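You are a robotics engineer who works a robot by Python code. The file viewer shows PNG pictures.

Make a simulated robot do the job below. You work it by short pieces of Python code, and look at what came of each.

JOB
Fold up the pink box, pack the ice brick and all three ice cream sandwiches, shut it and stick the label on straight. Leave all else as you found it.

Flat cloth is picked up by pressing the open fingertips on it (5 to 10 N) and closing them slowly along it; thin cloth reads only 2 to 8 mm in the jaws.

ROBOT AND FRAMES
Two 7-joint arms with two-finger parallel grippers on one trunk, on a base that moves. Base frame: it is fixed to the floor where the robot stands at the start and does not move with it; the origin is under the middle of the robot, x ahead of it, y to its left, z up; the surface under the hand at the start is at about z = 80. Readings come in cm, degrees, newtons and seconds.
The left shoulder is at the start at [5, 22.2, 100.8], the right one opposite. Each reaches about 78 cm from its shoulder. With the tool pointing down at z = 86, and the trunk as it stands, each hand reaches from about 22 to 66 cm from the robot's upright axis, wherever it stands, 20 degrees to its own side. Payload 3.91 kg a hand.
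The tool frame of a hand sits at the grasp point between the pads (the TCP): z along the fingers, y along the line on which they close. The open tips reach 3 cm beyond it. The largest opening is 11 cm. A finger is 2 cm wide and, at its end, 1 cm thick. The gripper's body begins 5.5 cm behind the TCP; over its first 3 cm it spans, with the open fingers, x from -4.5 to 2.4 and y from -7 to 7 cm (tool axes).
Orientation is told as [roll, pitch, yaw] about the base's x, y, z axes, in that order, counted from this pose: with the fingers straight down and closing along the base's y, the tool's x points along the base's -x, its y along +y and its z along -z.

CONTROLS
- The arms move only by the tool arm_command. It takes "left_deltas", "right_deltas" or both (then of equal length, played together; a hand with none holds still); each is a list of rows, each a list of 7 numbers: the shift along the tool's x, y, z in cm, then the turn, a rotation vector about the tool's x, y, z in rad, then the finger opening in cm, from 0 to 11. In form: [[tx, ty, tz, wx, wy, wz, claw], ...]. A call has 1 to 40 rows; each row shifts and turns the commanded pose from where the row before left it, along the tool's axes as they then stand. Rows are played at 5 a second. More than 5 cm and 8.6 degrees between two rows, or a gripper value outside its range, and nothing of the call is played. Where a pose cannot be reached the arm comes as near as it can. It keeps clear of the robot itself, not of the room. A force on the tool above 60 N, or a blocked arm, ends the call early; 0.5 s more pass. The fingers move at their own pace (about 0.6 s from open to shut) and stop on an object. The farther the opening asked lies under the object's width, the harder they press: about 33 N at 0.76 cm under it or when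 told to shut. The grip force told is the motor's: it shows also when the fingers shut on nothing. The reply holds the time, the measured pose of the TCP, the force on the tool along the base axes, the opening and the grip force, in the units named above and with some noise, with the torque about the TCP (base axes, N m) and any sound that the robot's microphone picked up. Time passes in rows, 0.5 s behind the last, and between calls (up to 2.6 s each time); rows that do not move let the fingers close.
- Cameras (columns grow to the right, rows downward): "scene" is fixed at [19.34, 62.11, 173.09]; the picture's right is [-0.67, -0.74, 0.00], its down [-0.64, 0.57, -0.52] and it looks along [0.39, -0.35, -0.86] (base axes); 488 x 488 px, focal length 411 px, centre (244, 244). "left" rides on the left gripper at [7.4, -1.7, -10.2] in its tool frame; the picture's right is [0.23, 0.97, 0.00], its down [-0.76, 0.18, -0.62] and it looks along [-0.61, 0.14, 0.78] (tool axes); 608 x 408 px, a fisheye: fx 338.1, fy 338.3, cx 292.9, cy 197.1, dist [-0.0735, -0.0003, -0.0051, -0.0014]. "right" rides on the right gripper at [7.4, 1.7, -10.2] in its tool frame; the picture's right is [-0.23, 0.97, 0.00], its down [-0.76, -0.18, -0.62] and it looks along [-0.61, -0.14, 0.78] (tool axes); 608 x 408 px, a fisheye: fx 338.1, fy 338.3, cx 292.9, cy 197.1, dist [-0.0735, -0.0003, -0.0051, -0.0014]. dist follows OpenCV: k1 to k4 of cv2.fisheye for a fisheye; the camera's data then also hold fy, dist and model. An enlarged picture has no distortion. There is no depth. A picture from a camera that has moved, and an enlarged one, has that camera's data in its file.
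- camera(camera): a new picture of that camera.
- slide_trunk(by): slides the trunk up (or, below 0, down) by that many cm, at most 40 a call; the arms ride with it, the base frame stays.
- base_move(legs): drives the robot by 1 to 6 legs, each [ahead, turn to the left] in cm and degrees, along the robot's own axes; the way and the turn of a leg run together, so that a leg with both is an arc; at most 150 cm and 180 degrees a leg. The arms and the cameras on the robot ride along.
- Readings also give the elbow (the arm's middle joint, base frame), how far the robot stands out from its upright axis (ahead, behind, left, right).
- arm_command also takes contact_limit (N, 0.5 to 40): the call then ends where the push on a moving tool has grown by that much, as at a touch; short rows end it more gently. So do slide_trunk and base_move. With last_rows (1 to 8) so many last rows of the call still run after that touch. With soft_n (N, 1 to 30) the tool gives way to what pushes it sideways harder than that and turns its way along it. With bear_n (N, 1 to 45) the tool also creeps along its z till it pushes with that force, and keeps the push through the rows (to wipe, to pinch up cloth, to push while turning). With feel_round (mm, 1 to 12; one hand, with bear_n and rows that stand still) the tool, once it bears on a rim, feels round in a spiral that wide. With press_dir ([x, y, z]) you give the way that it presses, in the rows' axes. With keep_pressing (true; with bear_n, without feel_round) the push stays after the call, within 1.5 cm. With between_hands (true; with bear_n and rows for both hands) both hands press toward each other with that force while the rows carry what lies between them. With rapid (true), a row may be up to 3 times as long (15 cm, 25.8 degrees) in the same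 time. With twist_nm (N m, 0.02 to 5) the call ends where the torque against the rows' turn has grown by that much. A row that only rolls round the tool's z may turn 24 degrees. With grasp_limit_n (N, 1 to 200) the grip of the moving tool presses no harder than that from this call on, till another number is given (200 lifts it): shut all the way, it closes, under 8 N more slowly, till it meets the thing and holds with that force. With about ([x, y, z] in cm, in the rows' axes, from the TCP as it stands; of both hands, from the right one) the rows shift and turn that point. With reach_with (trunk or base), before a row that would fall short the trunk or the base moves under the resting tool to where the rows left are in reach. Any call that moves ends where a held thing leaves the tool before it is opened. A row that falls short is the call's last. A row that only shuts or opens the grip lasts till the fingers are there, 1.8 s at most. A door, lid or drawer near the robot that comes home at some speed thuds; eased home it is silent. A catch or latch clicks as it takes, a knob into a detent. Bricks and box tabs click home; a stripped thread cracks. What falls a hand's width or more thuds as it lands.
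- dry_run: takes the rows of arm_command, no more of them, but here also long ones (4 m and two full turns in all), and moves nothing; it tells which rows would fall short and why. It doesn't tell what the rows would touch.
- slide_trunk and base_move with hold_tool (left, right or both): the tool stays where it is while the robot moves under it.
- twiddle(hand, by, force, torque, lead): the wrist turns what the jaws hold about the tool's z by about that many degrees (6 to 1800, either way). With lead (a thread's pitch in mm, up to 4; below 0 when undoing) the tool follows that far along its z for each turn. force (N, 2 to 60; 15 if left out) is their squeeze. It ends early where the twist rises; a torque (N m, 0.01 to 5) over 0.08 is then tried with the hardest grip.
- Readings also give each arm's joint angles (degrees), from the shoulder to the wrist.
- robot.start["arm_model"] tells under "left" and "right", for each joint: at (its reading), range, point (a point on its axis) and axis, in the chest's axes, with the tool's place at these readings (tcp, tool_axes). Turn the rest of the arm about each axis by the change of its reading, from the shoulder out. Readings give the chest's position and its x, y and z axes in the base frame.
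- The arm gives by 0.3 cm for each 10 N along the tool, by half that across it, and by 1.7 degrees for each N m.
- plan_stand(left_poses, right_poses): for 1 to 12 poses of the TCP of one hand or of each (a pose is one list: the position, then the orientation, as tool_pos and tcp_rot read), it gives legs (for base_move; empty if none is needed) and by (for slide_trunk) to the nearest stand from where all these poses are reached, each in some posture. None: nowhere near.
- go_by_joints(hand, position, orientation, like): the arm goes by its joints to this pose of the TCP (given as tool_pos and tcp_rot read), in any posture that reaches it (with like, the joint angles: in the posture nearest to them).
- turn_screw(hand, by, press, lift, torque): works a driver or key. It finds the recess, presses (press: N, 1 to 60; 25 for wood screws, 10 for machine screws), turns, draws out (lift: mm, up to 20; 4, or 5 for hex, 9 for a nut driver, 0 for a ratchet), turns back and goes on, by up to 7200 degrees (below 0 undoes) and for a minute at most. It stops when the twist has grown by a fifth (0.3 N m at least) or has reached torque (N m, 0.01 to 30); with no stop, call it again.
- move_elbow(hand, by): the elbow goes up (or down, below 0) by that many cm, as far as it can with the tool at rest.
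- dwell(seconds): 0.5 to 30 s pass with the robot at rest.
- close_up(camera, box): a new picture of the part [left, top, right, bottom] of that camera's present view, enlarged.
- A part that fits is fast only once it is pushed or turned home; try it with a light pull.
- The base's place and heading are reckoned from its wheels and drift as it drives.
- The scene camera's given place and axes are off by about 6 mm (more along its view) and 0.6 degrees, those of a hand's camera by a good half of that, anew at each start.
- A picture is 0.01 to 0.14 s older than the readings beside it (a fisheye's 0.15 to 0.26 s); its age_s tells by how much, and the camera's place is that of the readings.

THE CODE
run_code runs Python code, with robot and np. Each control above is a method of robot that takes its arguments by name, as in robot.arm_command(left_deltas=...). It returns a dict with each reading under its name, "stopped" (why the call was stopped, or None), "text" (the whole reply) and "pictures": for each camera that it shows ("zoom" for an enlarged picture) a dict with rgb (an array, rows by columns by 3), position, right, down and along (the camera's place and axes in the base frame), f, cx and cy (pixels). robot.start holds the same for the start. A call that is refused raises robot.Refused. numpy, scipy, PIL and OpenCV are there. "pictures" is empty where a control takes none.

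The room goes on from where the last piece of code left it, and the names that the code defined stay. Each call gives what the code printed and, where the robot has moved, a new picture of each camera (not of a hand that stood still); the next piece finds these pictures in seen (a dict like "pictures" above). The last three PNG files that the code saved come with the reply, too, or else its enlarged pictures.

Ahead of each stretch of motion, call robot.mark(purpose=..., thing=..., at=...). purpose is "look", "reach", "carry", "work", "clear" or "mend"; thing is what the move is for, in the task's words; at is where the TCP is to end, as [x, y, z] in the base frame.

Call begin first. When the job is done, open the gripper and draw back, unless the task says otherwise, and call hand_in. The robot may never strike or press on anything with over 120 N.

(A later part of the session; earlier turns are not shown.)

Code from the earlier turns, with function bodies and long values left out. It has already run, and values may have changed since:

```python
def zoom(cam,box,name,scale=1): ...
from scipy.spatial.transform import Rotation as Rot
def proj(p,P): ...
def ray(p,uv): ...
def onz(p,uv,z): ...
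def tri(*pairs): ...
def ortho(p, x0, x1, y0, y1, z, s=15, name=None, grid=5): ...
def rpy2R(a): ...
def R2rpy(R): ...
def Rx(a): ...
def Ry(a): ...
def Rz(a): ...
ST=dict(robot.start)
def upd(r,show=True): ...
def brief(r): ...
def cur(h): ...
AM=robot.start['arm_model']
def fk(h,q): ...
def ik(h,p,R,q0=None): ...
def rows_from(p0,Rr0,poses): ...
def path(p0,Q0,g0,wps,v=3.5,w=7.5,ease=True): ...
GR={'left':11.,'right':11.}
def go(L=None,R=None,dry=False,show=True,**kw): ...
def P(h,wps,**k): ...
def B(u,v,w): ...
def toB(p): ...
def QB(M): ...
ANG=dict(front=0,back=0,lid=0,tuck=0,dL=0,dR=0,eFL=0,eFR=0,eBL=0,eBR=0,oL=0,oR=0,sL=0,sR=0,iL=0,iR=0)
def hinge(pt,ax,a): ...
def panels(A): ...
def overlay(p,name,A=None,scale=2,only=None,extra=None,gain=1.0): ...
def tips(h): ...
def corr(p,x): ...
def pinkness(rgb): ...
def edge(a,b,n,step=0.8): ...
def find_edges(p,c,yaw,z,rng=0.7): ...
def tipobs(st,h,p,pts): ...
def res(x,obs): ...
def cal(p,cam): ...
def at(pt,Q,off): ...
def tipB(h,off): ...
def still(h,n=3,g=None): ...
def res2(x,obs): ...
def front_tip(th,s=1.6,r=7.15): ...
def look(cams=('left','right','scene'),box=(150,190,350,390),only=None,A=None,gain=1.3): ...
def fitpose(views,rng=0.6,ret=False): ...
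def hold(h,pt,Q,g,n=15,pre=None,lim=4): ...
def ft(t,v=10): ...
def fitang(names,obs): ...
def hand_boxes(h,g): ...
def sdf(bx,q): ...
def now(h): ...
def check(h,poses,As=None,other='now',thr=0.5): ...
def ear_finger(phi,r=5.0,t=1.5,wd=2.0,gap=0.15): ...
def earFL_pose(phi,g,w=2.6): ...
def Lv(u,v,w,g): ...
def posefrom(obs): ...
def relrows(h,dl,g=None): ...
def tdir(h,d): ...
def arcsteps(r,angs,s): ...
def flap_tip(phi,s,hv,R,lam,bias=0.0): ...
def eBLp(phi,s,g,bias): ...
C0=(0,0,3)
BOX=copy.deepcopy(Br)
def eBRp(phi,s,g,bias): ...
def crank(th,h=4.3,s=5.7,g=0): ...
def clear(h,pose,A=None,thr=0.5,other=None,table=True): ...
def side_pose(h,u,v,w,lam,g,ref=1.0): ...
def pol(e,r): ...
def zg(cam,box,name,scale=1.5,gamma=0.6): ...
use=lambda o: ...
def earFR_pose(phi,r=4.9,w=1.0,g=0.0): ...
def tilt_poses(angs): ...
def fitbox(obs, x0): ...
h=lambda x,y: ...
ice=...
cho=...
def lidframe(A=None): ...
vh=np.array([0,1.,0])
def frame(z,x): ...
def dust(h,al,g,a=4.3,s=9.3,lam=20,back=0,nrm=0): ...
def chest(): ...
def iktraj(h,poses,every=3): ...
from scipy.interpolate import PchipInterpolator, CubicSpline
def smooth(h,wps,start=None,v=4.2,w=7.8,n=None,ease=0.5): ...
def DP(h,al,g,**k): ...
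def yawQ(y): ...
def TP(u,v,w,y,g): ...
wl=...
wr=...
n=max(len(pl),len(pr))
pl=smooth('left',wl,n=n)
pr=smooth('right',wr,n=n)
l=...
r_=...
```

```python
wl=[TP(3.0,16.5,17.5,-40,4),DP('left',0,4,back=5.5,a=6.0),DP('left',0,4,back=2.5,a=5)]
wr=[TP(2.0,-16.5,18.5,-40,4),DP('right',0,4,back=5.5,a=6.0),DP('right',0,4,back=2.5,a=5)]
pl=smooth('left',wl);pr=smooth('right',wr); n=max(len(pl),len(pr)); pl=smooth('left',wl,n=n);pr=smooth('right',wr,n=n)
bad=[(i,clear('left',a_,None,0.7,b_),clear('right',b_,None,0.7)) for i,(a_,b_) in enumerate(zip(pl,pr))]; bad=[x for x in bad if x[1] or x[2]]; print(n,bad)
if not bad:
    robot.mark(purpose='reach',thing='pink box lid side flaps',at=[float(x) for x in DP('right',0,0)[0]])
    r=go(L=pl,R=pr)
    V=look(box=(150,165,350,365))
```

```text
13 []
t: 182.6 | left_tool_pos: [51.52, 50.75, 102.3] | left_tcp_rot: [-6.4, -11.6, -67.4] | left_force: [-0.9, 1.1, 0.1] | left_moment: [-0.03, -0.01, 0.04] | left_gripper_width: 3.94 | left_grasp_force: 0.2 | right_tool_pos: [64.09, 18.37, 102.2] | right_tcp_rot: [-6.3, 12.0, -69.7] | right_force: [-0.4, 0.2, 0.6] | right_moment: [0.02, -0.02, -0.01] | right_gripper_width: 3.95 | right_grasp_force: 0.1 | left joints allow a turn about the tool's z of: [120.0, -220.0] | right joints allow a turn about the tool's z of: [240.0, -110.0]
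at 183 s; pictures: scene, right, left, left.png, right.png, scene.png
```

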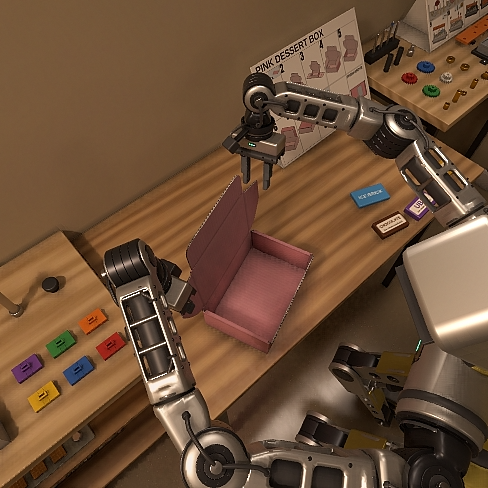

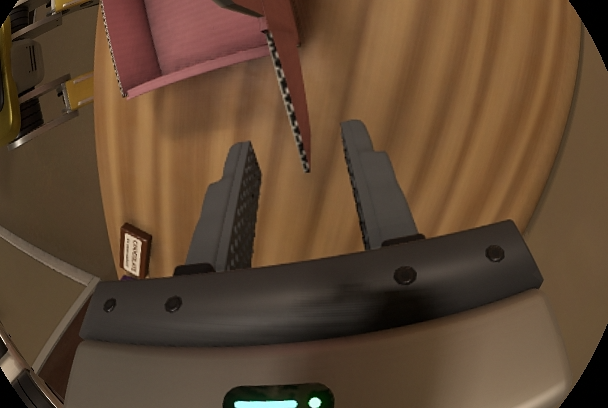

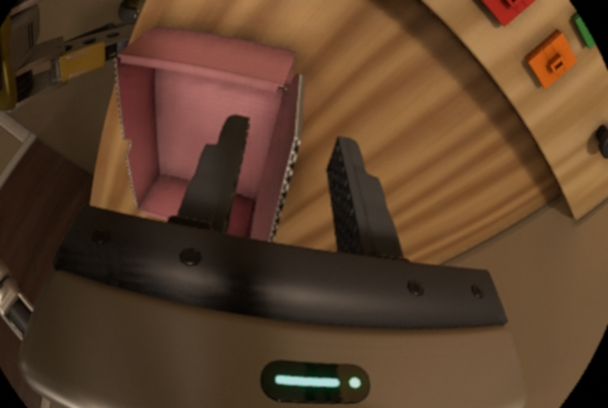

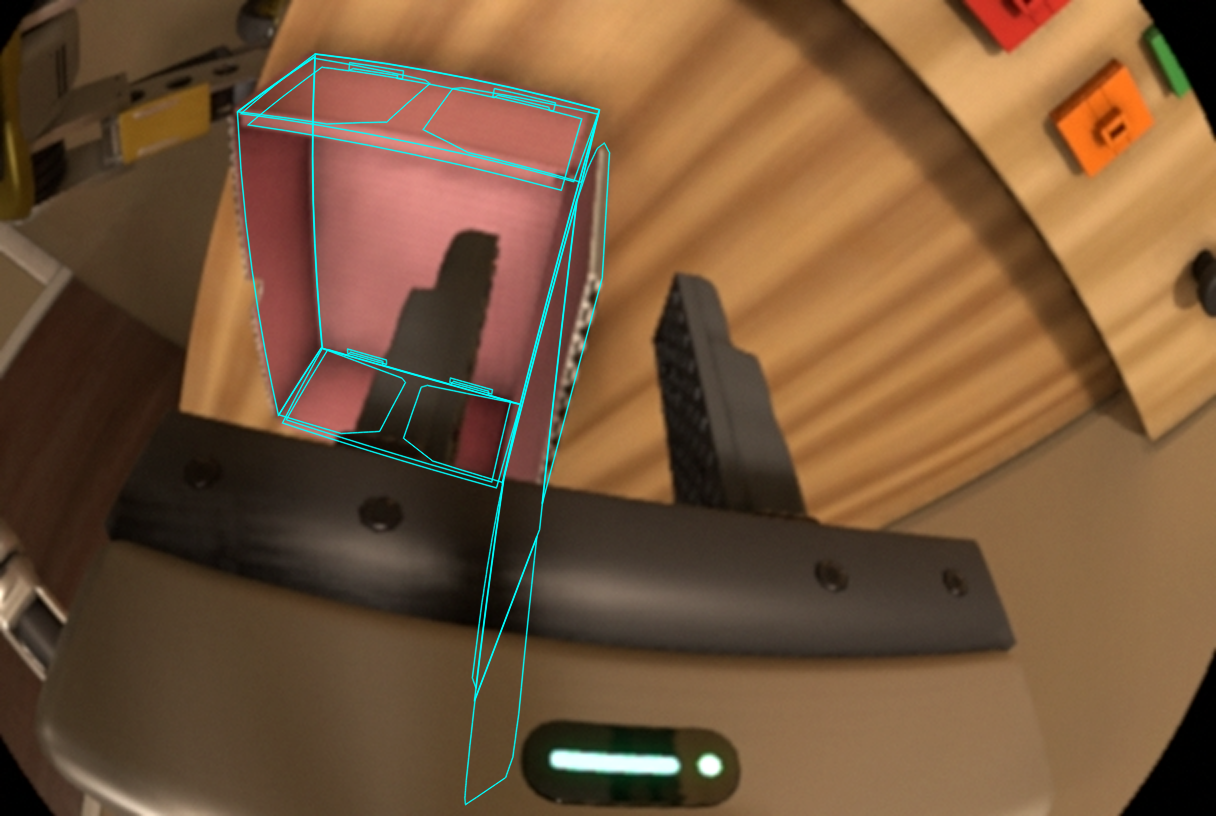

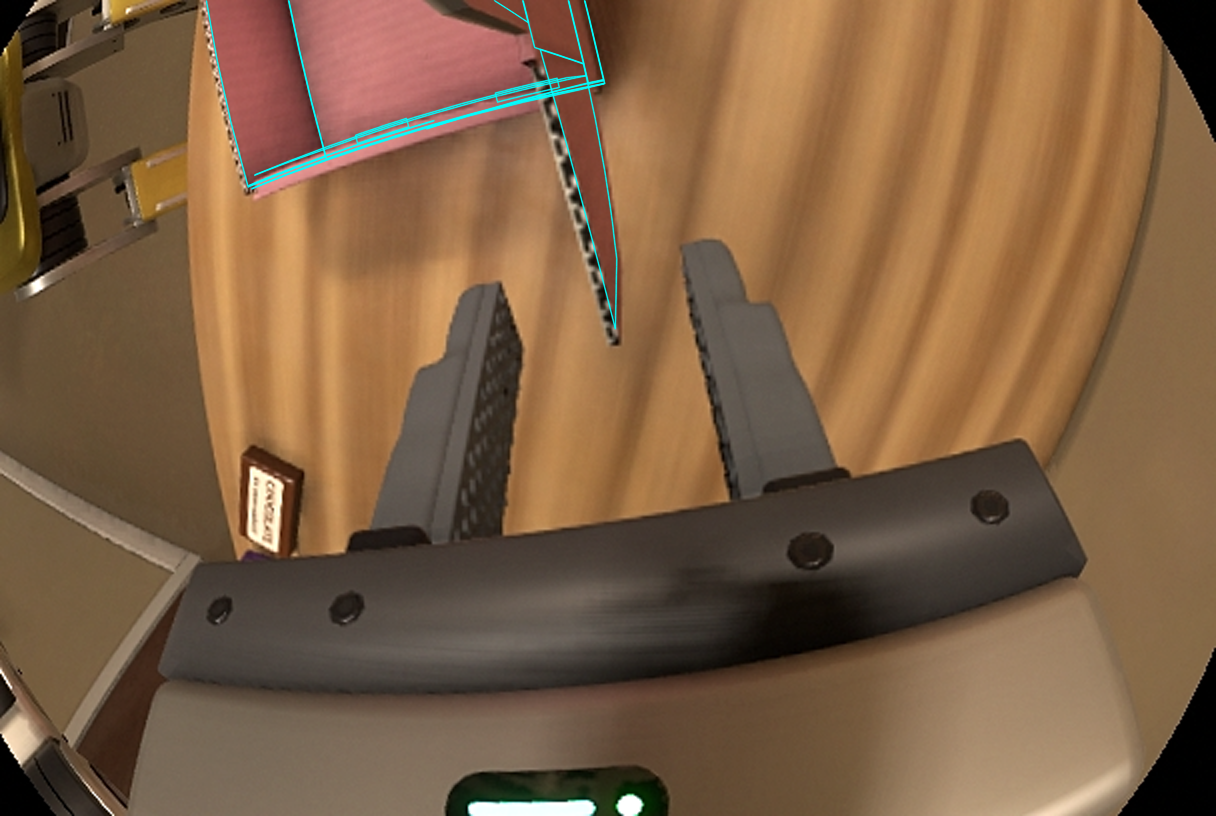

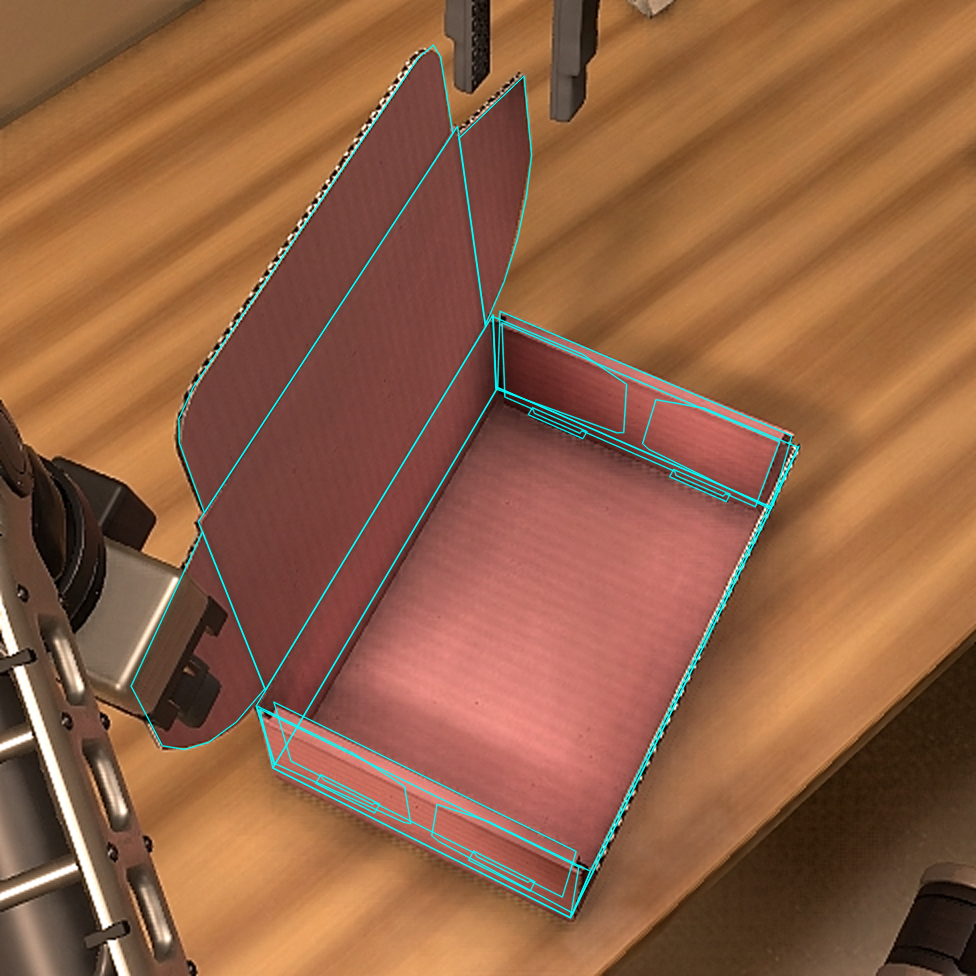

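```python
robot.mark(purpose='work',thing='pink box lid side flaps',at=[float(x) for x in DP('right',52,0)[0]])
def seq(h): return [DP(h,0,2.6,back=1.2,a=4.7,nrm=-0.1),DP(h,0,1.2,back=0.2,nrm=-0.1),DP(h,0,0,nrm=-0.1),DP(h,0,0,nrm=-0.1),DP(h,0,0,nrm=-0.1)]+[DP(h,al,0) for al in(3,9,16,24,32,40,47,52)]
r=go(L=seq('left'),R=seq('right'),grasp_limit_n=18)
ANG.update(dL=52,dR=52); V=look(box=(150,165,350,365))
```

```text
t: 185.7 | left_tool_pos: [48.95, 46.43, 100.4] | left_tcp_rot: [-3.9, -7.3, -16.2] | left_force: [-0.4, 1.9, -0.3] | left_moment: [-0.01, 0.08, -0.05] | left_gripper_width: 0.24 | left_grasp_force: 17.1 | right_tool_pos: [59.37, 19.7, 100.38] | right_tcp_rot: [-3.6, 7.2, -121.8] | right_force: [0.1, -1.9, 0.0] | right_moment: [-0.02, -0.05, 0.02] | right_gripper_width: 0.25 | right_grasp_force: 17.1 | left joints allow a turn about the tool's z of: [190.0, -150.0] | right joints allow a turn about the tool's z of: [180.0, -180.0]
at 186 s; pictures: scene, right, left, left.png, right.png, scene.png
```

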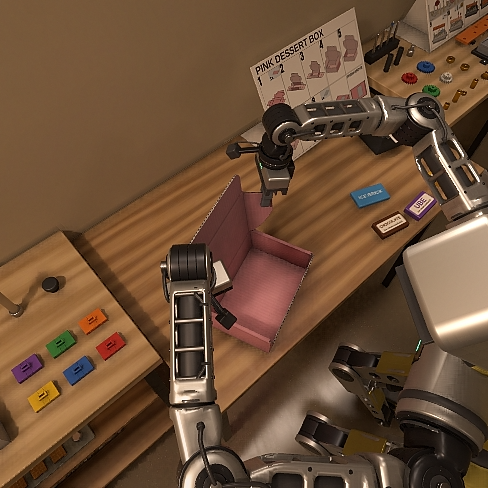

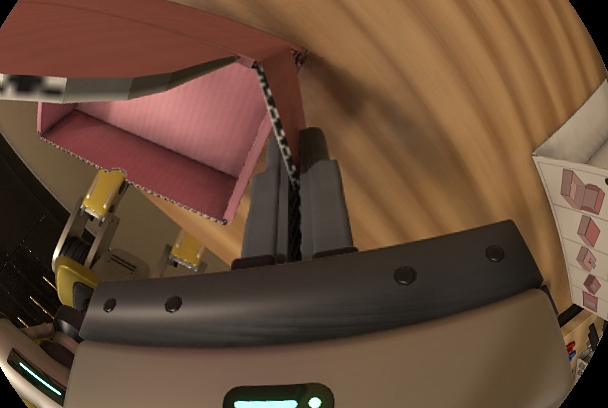

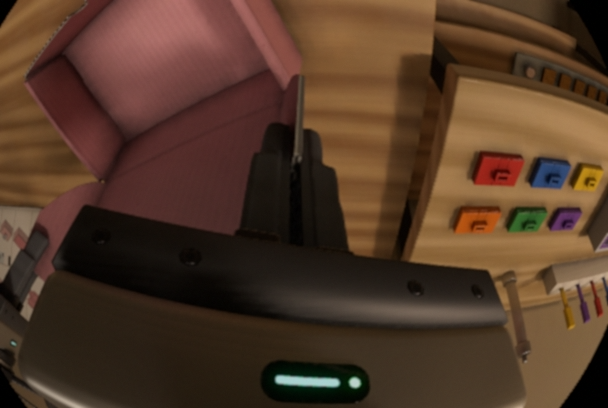

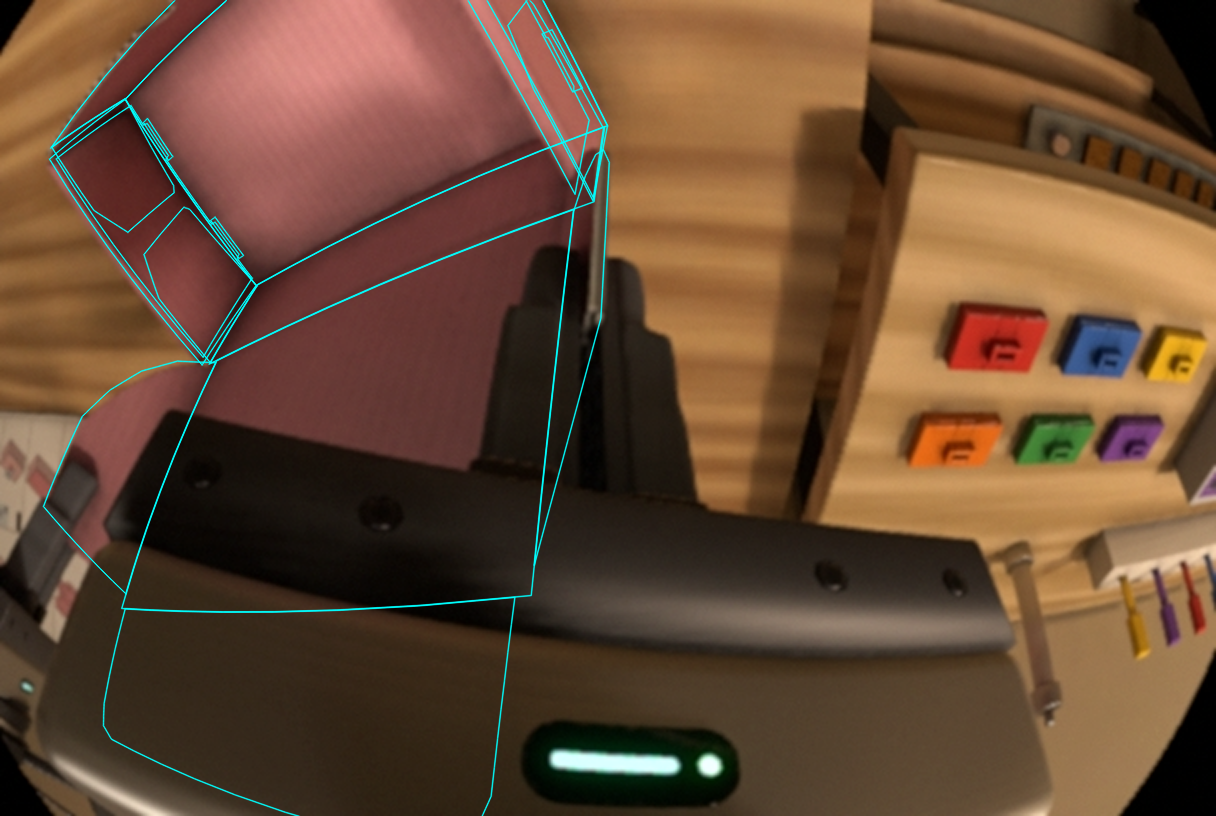

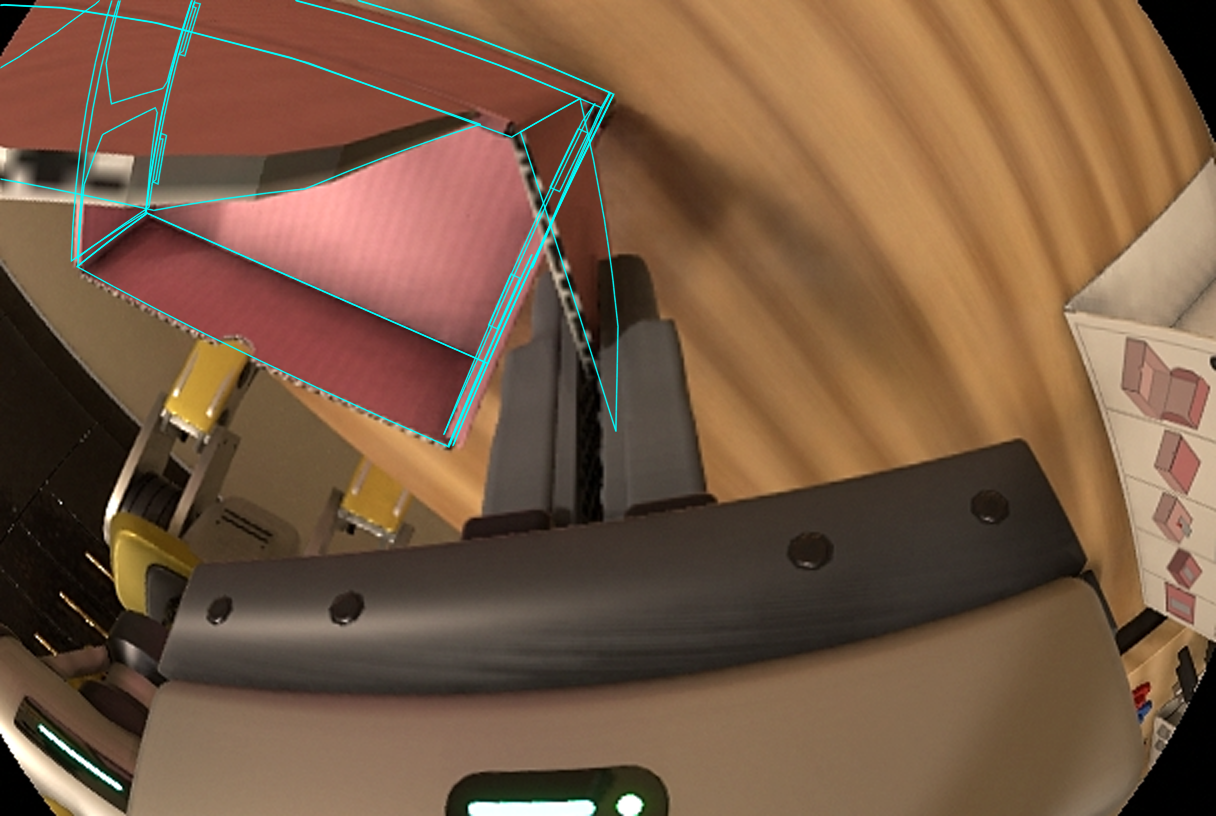

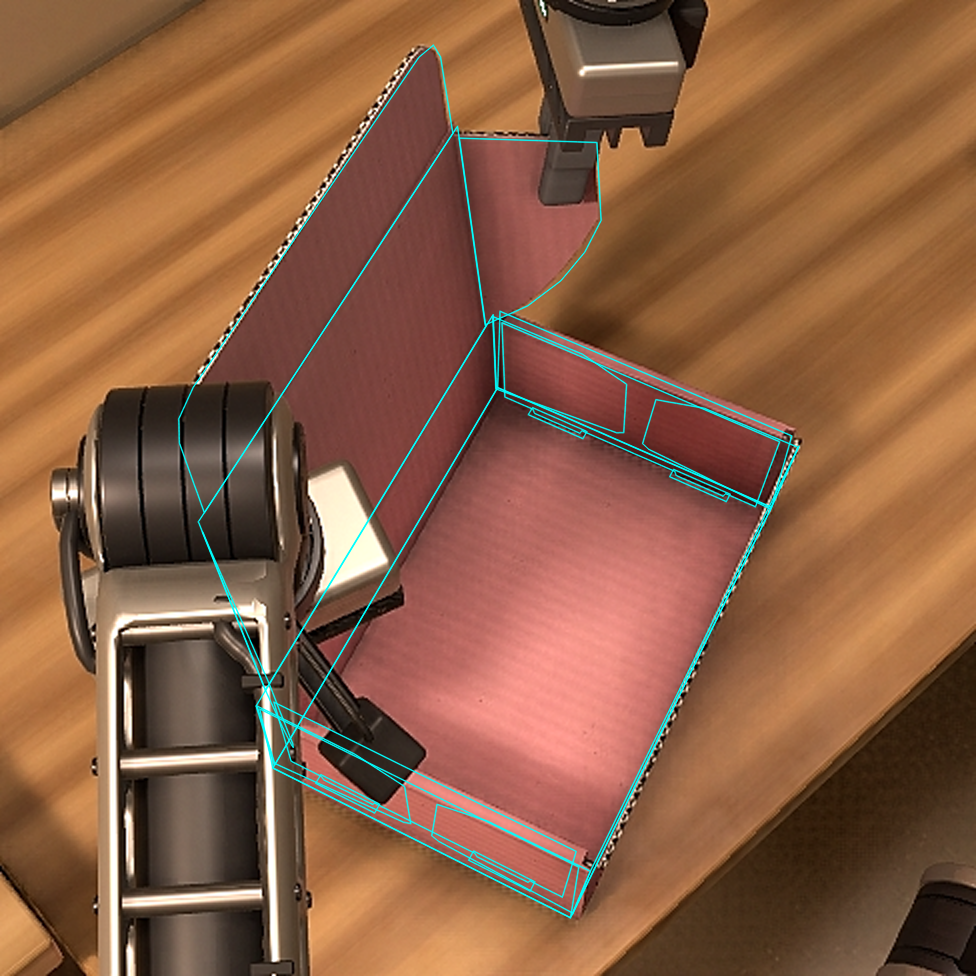

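```python
def seq(h): return [DP(h,al,0) for al in(57,64,72,80,88,96,103,109,113,115,115,115,115,115)]
robot.mark(purpose='work',thing='pink box lid side flaps',at=[float(x) for x in DP('right',115,0)[0]])
d=go(L=seq('left'),R=seq('right'),dry=True)
if 'every row' in d['text']:
    r=go(L=seq('left'),R=seq('right'))
    ANG.update(dL=115,dR=115); V=look(box=(150,165,350,365))
```

```text
dry: every row is in reach
t: 188.6 | left_tool_pos: [50.14, 41.2, 100.47] | left_tcp_rot: [2.5, -6.7, 46.1] | left_force: [-1.6, 3.6, 2.1] | left_mean force: [-1.0, 4.17, 2.37] | left_moment: [-0.03, 0.01, 0.16] | left_gripper_width: 0.24 | left_grasp_force: 17.5 | right_tool_pos: [56.83, 24.35, 100.28] | right_tcp_rot: [2.5, 6.9, 176.2] | right_force: [1.5, -4.3, -2.0] | right_mean force: [1.64, -4.15, -1.6] | right_moment: [-0.13, -0.16, -0.13] | right_gripper_width: 0.25 | right_grasp_force: 17.4 | left joints allow a turn about the tool's z of: [260.0, -80.0] | right joints allow a turn about the tool's z of: [100.0, -250.0]
at 189 s; pictures: scene, right, left, left.png, right.png, scene.png
```

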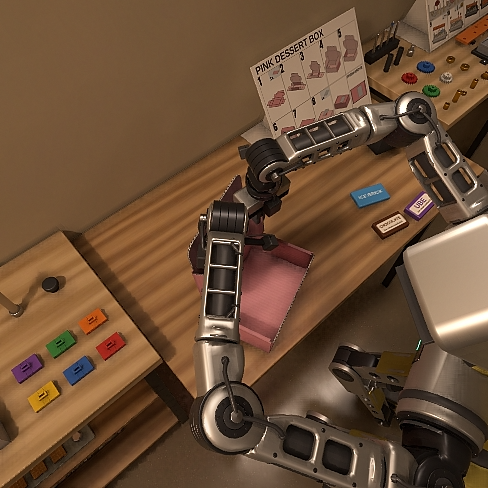

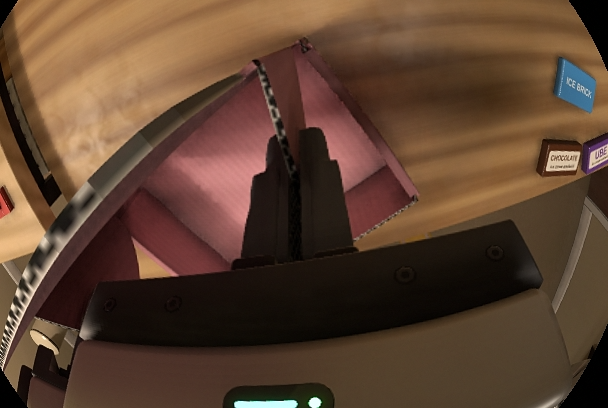

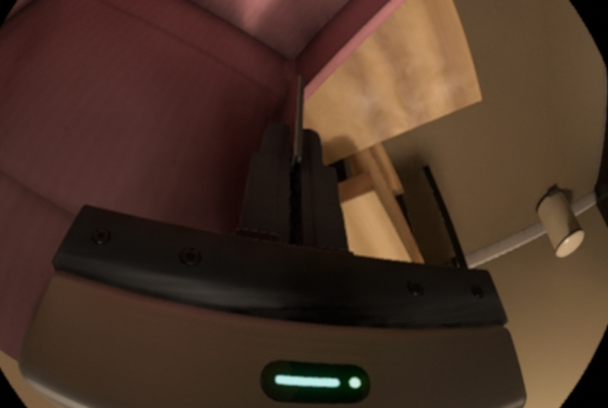

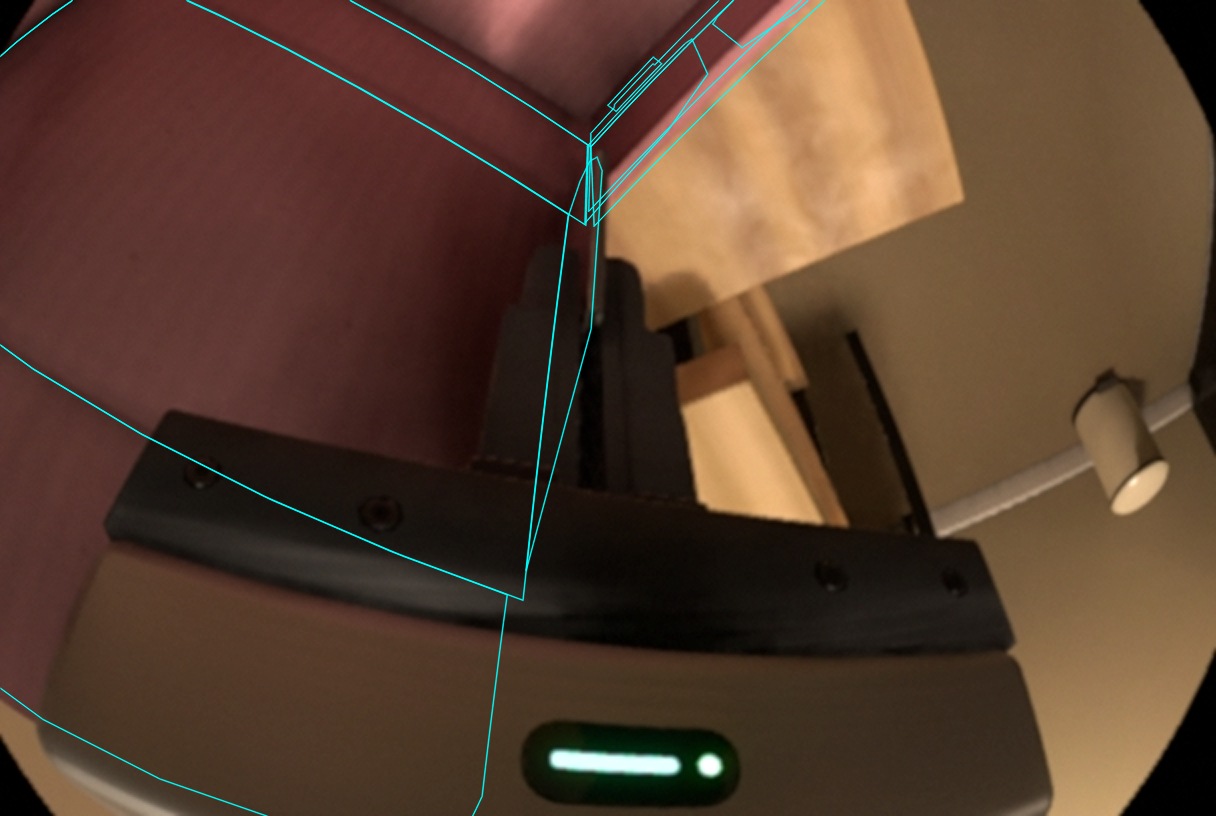

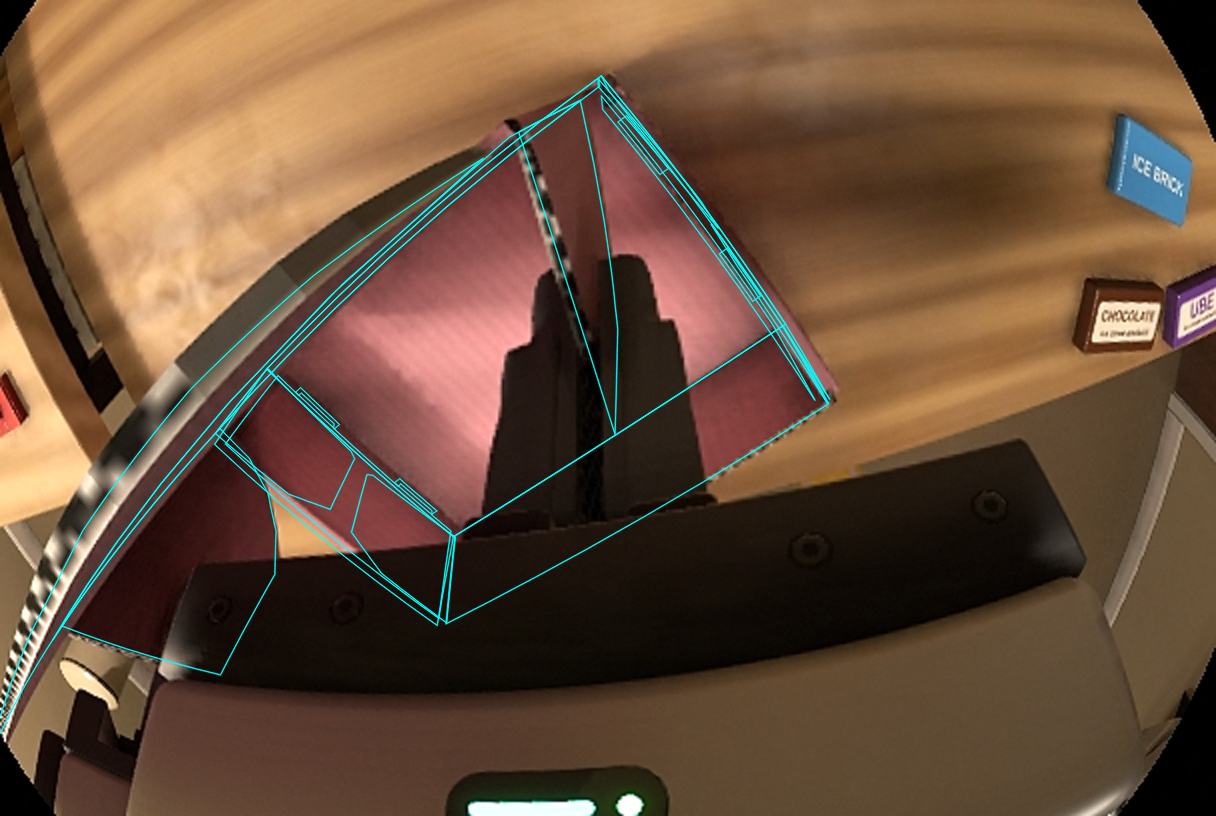

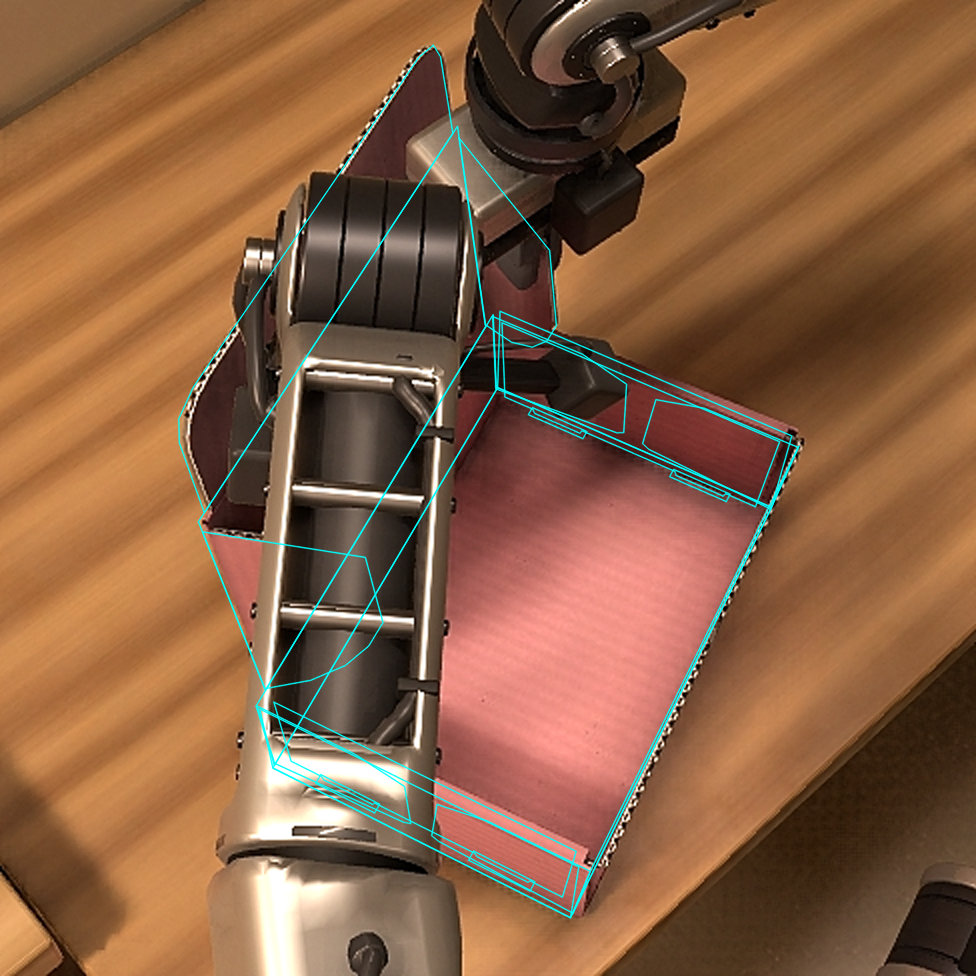

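```python
def seq(h): return [DP(h,al,g,back=bk) for al,g,bk in((111,0.5,0),(104,0.9,0),(96,1.3,0),(88,1.9,0),(80,2.6,0),(73,3.3,0.1),(67,3.8,0.4),(63,4,1.2),(61,4,2.8),(60,4,4.6))]
robot.mark(purpose='clear',thing='pink box lid side flaps',at=[float(x) for x in seq('right')[-1][0]])
r=go(L=seq('left'),R=seq('right'))
ANG.update(dL=55,dR=55); V=look(box=(150,165,350,365))
```

```text
t: 191.2 | left_tool_pos: [48.27, 45.91, 104.96] | left_tcp_rot: [-2.8, -6.9, -8.7] | left_force: [0.3, -0.6, 0.1] | left_moment: [0.01, 0.01, -0.02] | left_gripper_width: 4.02 | left_grasp_force: 0.1 | right_tool_pos: [58.43, 19.68, 105.01] | right_tcp_rot: [-3.3, 6.6, -128.6] | right_force: [0.5, 0.1, -0.4] | right_moment: [-0.01, 0.01, -0.01] | right_gripper_width: 4.01 | right_grasp_force: 0.1 | left joints allow a turn about the tool's z of: [200.0, -160.0] | right joints allow a turn about the tool's z of: [170.0, -190.0]
at 191 s; pictures: scene, right, left, left.png, right.png, scene.png
```

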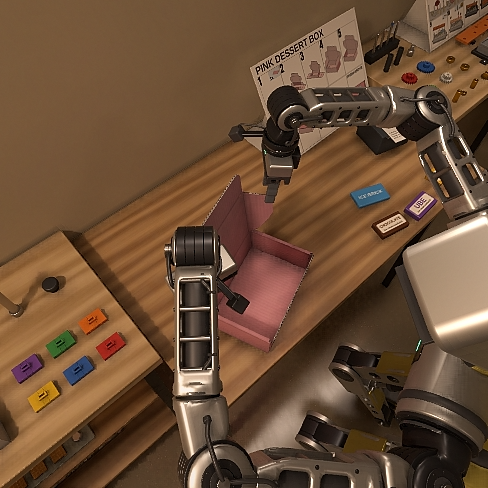

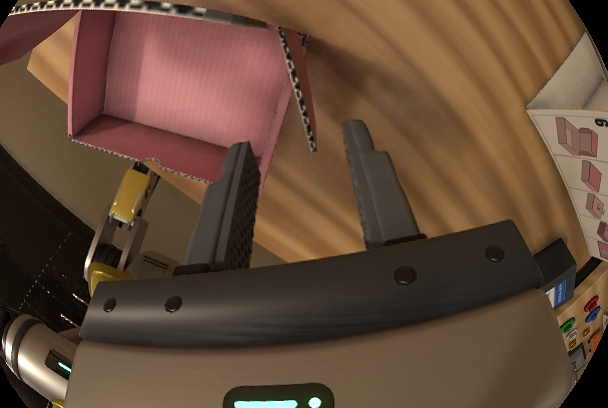

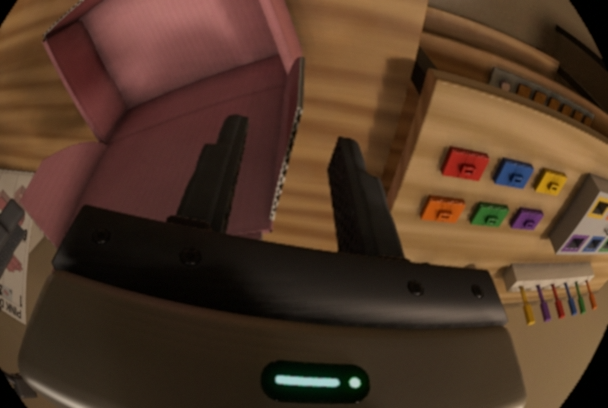

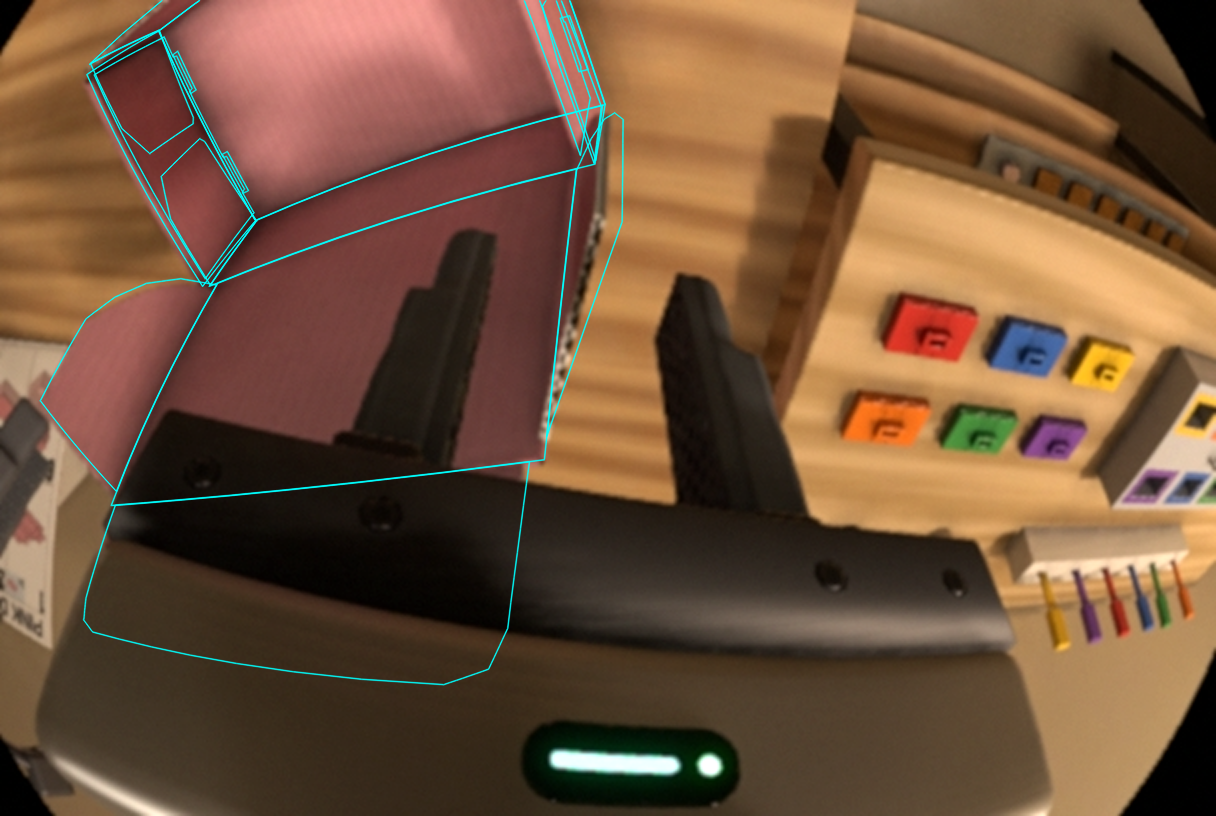

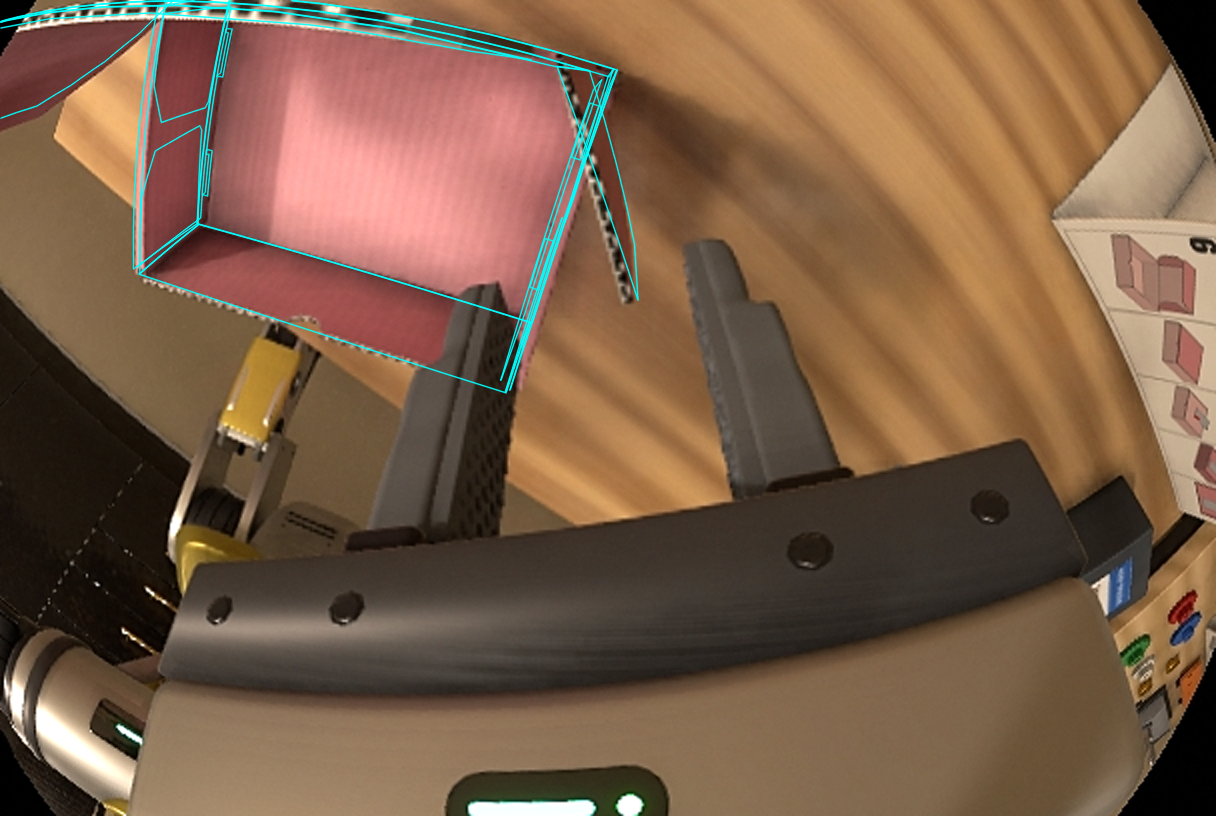

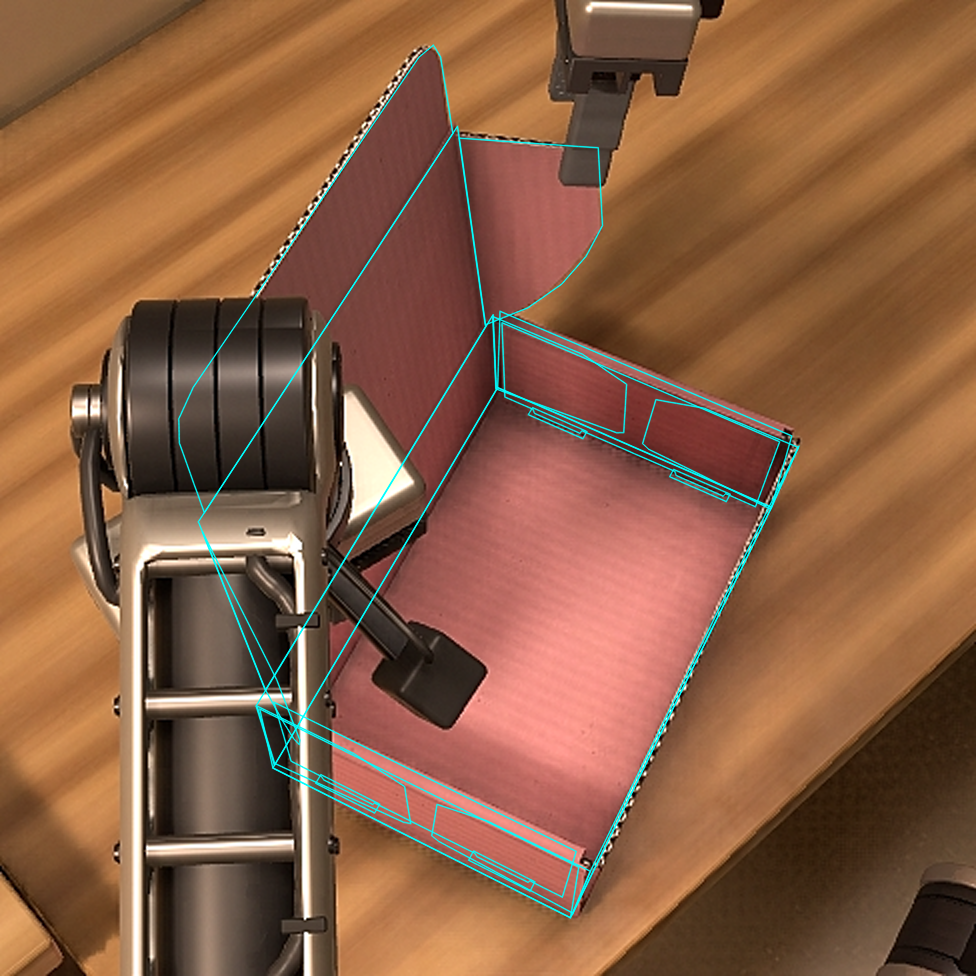

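```python
ANG.update(dL=60,dR=57)
def tuck(h,be,g,a=2.6,v0=5,lam=25,back=0,lid=None,cam=1,nrm=0):
    sg=1 if h=='left' else -1; A=dict(ANG); 
    if lid is not None: A['lid']=lid
    H,sh,dh=lidframe(A); r_=np.radians(be); l=np.radians(lam)
    t=np.cos(r_)*sh+np.sin(r_)*dh; n=np.sin(r_)*sh-np.cos(r_)*dh
    z=-(np.cos(l)*t+np.sin(l)*sg*vh); Q=frame(z,cam*vh)
    return (at(H+15.3*sh+a*t+v0*sg*vh-back*z+nrm*n,Q,C0),Q,g)
for h in('left','right'):
  for lam in(25,):
    ps=[]
    for be in(0,20,40,60,80,100,113):
        lid=-3.5+min(be,40)/40*9; A=dict(ANG,tuck=be,lid=lid); p_=tuck(h,be,0.4,lam=lam,lid=lid); ps.append(p_)
        print(h,be,[x for x in clear(h,p_,A,1.0) if '/tuck' not in x])
    iktraj(h,ps,1)
```

```text
left 0 []
left 20 []
left 40 []
left 60 []
left 80 []
left 100 []
left 113 []
0 [ 104.   13.  -72.   49.  109. -101.  -41.] 0.0 elbow [ 30.  56. 113.]
1 [101.  28. -70.  88.  94. -85. -28.] 0.0 elbow [ 26.  62. 112.]
2 [ 98.  36. -71. 115.  69. -76. -16.] 0.0 elbow [ 23.  65. 110.]
3 [ 92.  39. -76. 129.  41. -74.  -8.] 0.0 elbow [ 22.  66. 107.]
4 [ 83.  40. -84. 135.   6. -74.  -4.] 0.0 elbow [ 22.  67. 103.]
5 [ 75.  40. -93. 132. -31. -71.   1.] 0.0 elbow [21. 66. 99.]
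6 [ 71.  39. -98. 125. -52. -70.   7.] 0.0 elbow [21. 66. 98.]
right 0 []
right 20 []
right 40 []
right 60 []
right 80 []
right 100 []
right 113 []
0 [109.  15. -85.  43. -59. 102. -55.] 0.0 elbow [ 46.   3. 115.]
1 [108.  35. -81.  86. -73.  79. -42.] 0.0 elbow [ 46.  -7. 114.]
2 [105.  47. -81. 114. -99.  63. -30.] 0.0 elbow [ 44. -13. 112.]
3 [  96.   53.  -80.  129. -131.   57.  -18.] 0.0 elbow [ 43. -15. 108.]
4 [  43.   40.  -39.  137. -162.   61.  -43.] 0.0 elbow [ 40. -12.  89.]
5 [  11.   11.  -17.  133. -162.   37.  -94.] 0.0 elbow [26. -2. 77.]
6 [   8.   16.  -20.  126. -162.   13.  -98.] 0.0 elbow [26. -5. 77.]
at 191 s; pictures: none, as the robot has not moved
```

```python
def WP(x,y,z,yaw,g): return (np.array([x,y,z],float),rpy2R([0,0,yaw]),g)
pl=smooth('left',[DP('left',52,4,back=7,a=6.5),tuck('left',0,3,back=6,v0=17)],n=12)
pr=smooth('right',[WP(56.5,12,105,-124,5.5),WP(51.5,-8,96,-113,8),WP(ice[0],ice[1],90,ice[2]-90,8)],n=12)
bad=[(i,clear('left',a_,None,0.7,b_),clear('right',b_,None,0.7)) for i,(a_,b_) in enumerate(zip(pl,pr))]; bad=[x for x in bad if x[1] or x[2]]; print(len(pl),len(pr),bad)
d=go(L=pl,R=pr,dry=True)
if not bad and 'every row' in d['text']:
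    robot.mark(purpose='reach',thing='ice brick',at=[ice[0],ice[1],83.3])
    r=go(L=pl,R=pr)
    def boxpts(x): return np.array([np.array([x[0],x[1],80.0])+Rz(x[2])@np.array([a*x[4]/2,b*x[3]/2,c*x[5]]) for a in(1,-1) for b in(1,-1) for c in(0,1)])
    pR=cal(robot.camera(camera='right')['pictures']['right'],'right'); overlay(pR,'right.png',only=['none'],extra=np.r_[boxpts(ice),boxpts(cho)])
    b=zg('scene',[335,130,475,270],'items.png',2,0.8)
```

```text
12 12 []
dry: every row is in reach
t: 194.2 | left_tool_pos: [51.77, 54.42, 113.2] | left_tcp_rot: [-6.7, -24.9, -65.9] | left_force: [0.9, 0.1, 0.0] | left_moment: [0.03, -0.01, 0.0] | left_gripper_width: 3.03 | left_grasp_force: 0.0 | right_tool_pos: [50.33, -13.19, 89.74] | right_tcp_rot: [-0.2, 0.1, -111.0] | right_force: [-0.6, 0.3, 0.9] | right_moment: [-0.03, 0.01, 0.0] | right_gripper_width: 7.93 | right_grasp_force: 0.0 | left joints allow a turn about the tool's z of: [110.0, -230.0] | right joints allow a turn about the tool's z of: [200.0, -140.0]
at 194 s; pictures: scene, right, left, right.png, items.png
```

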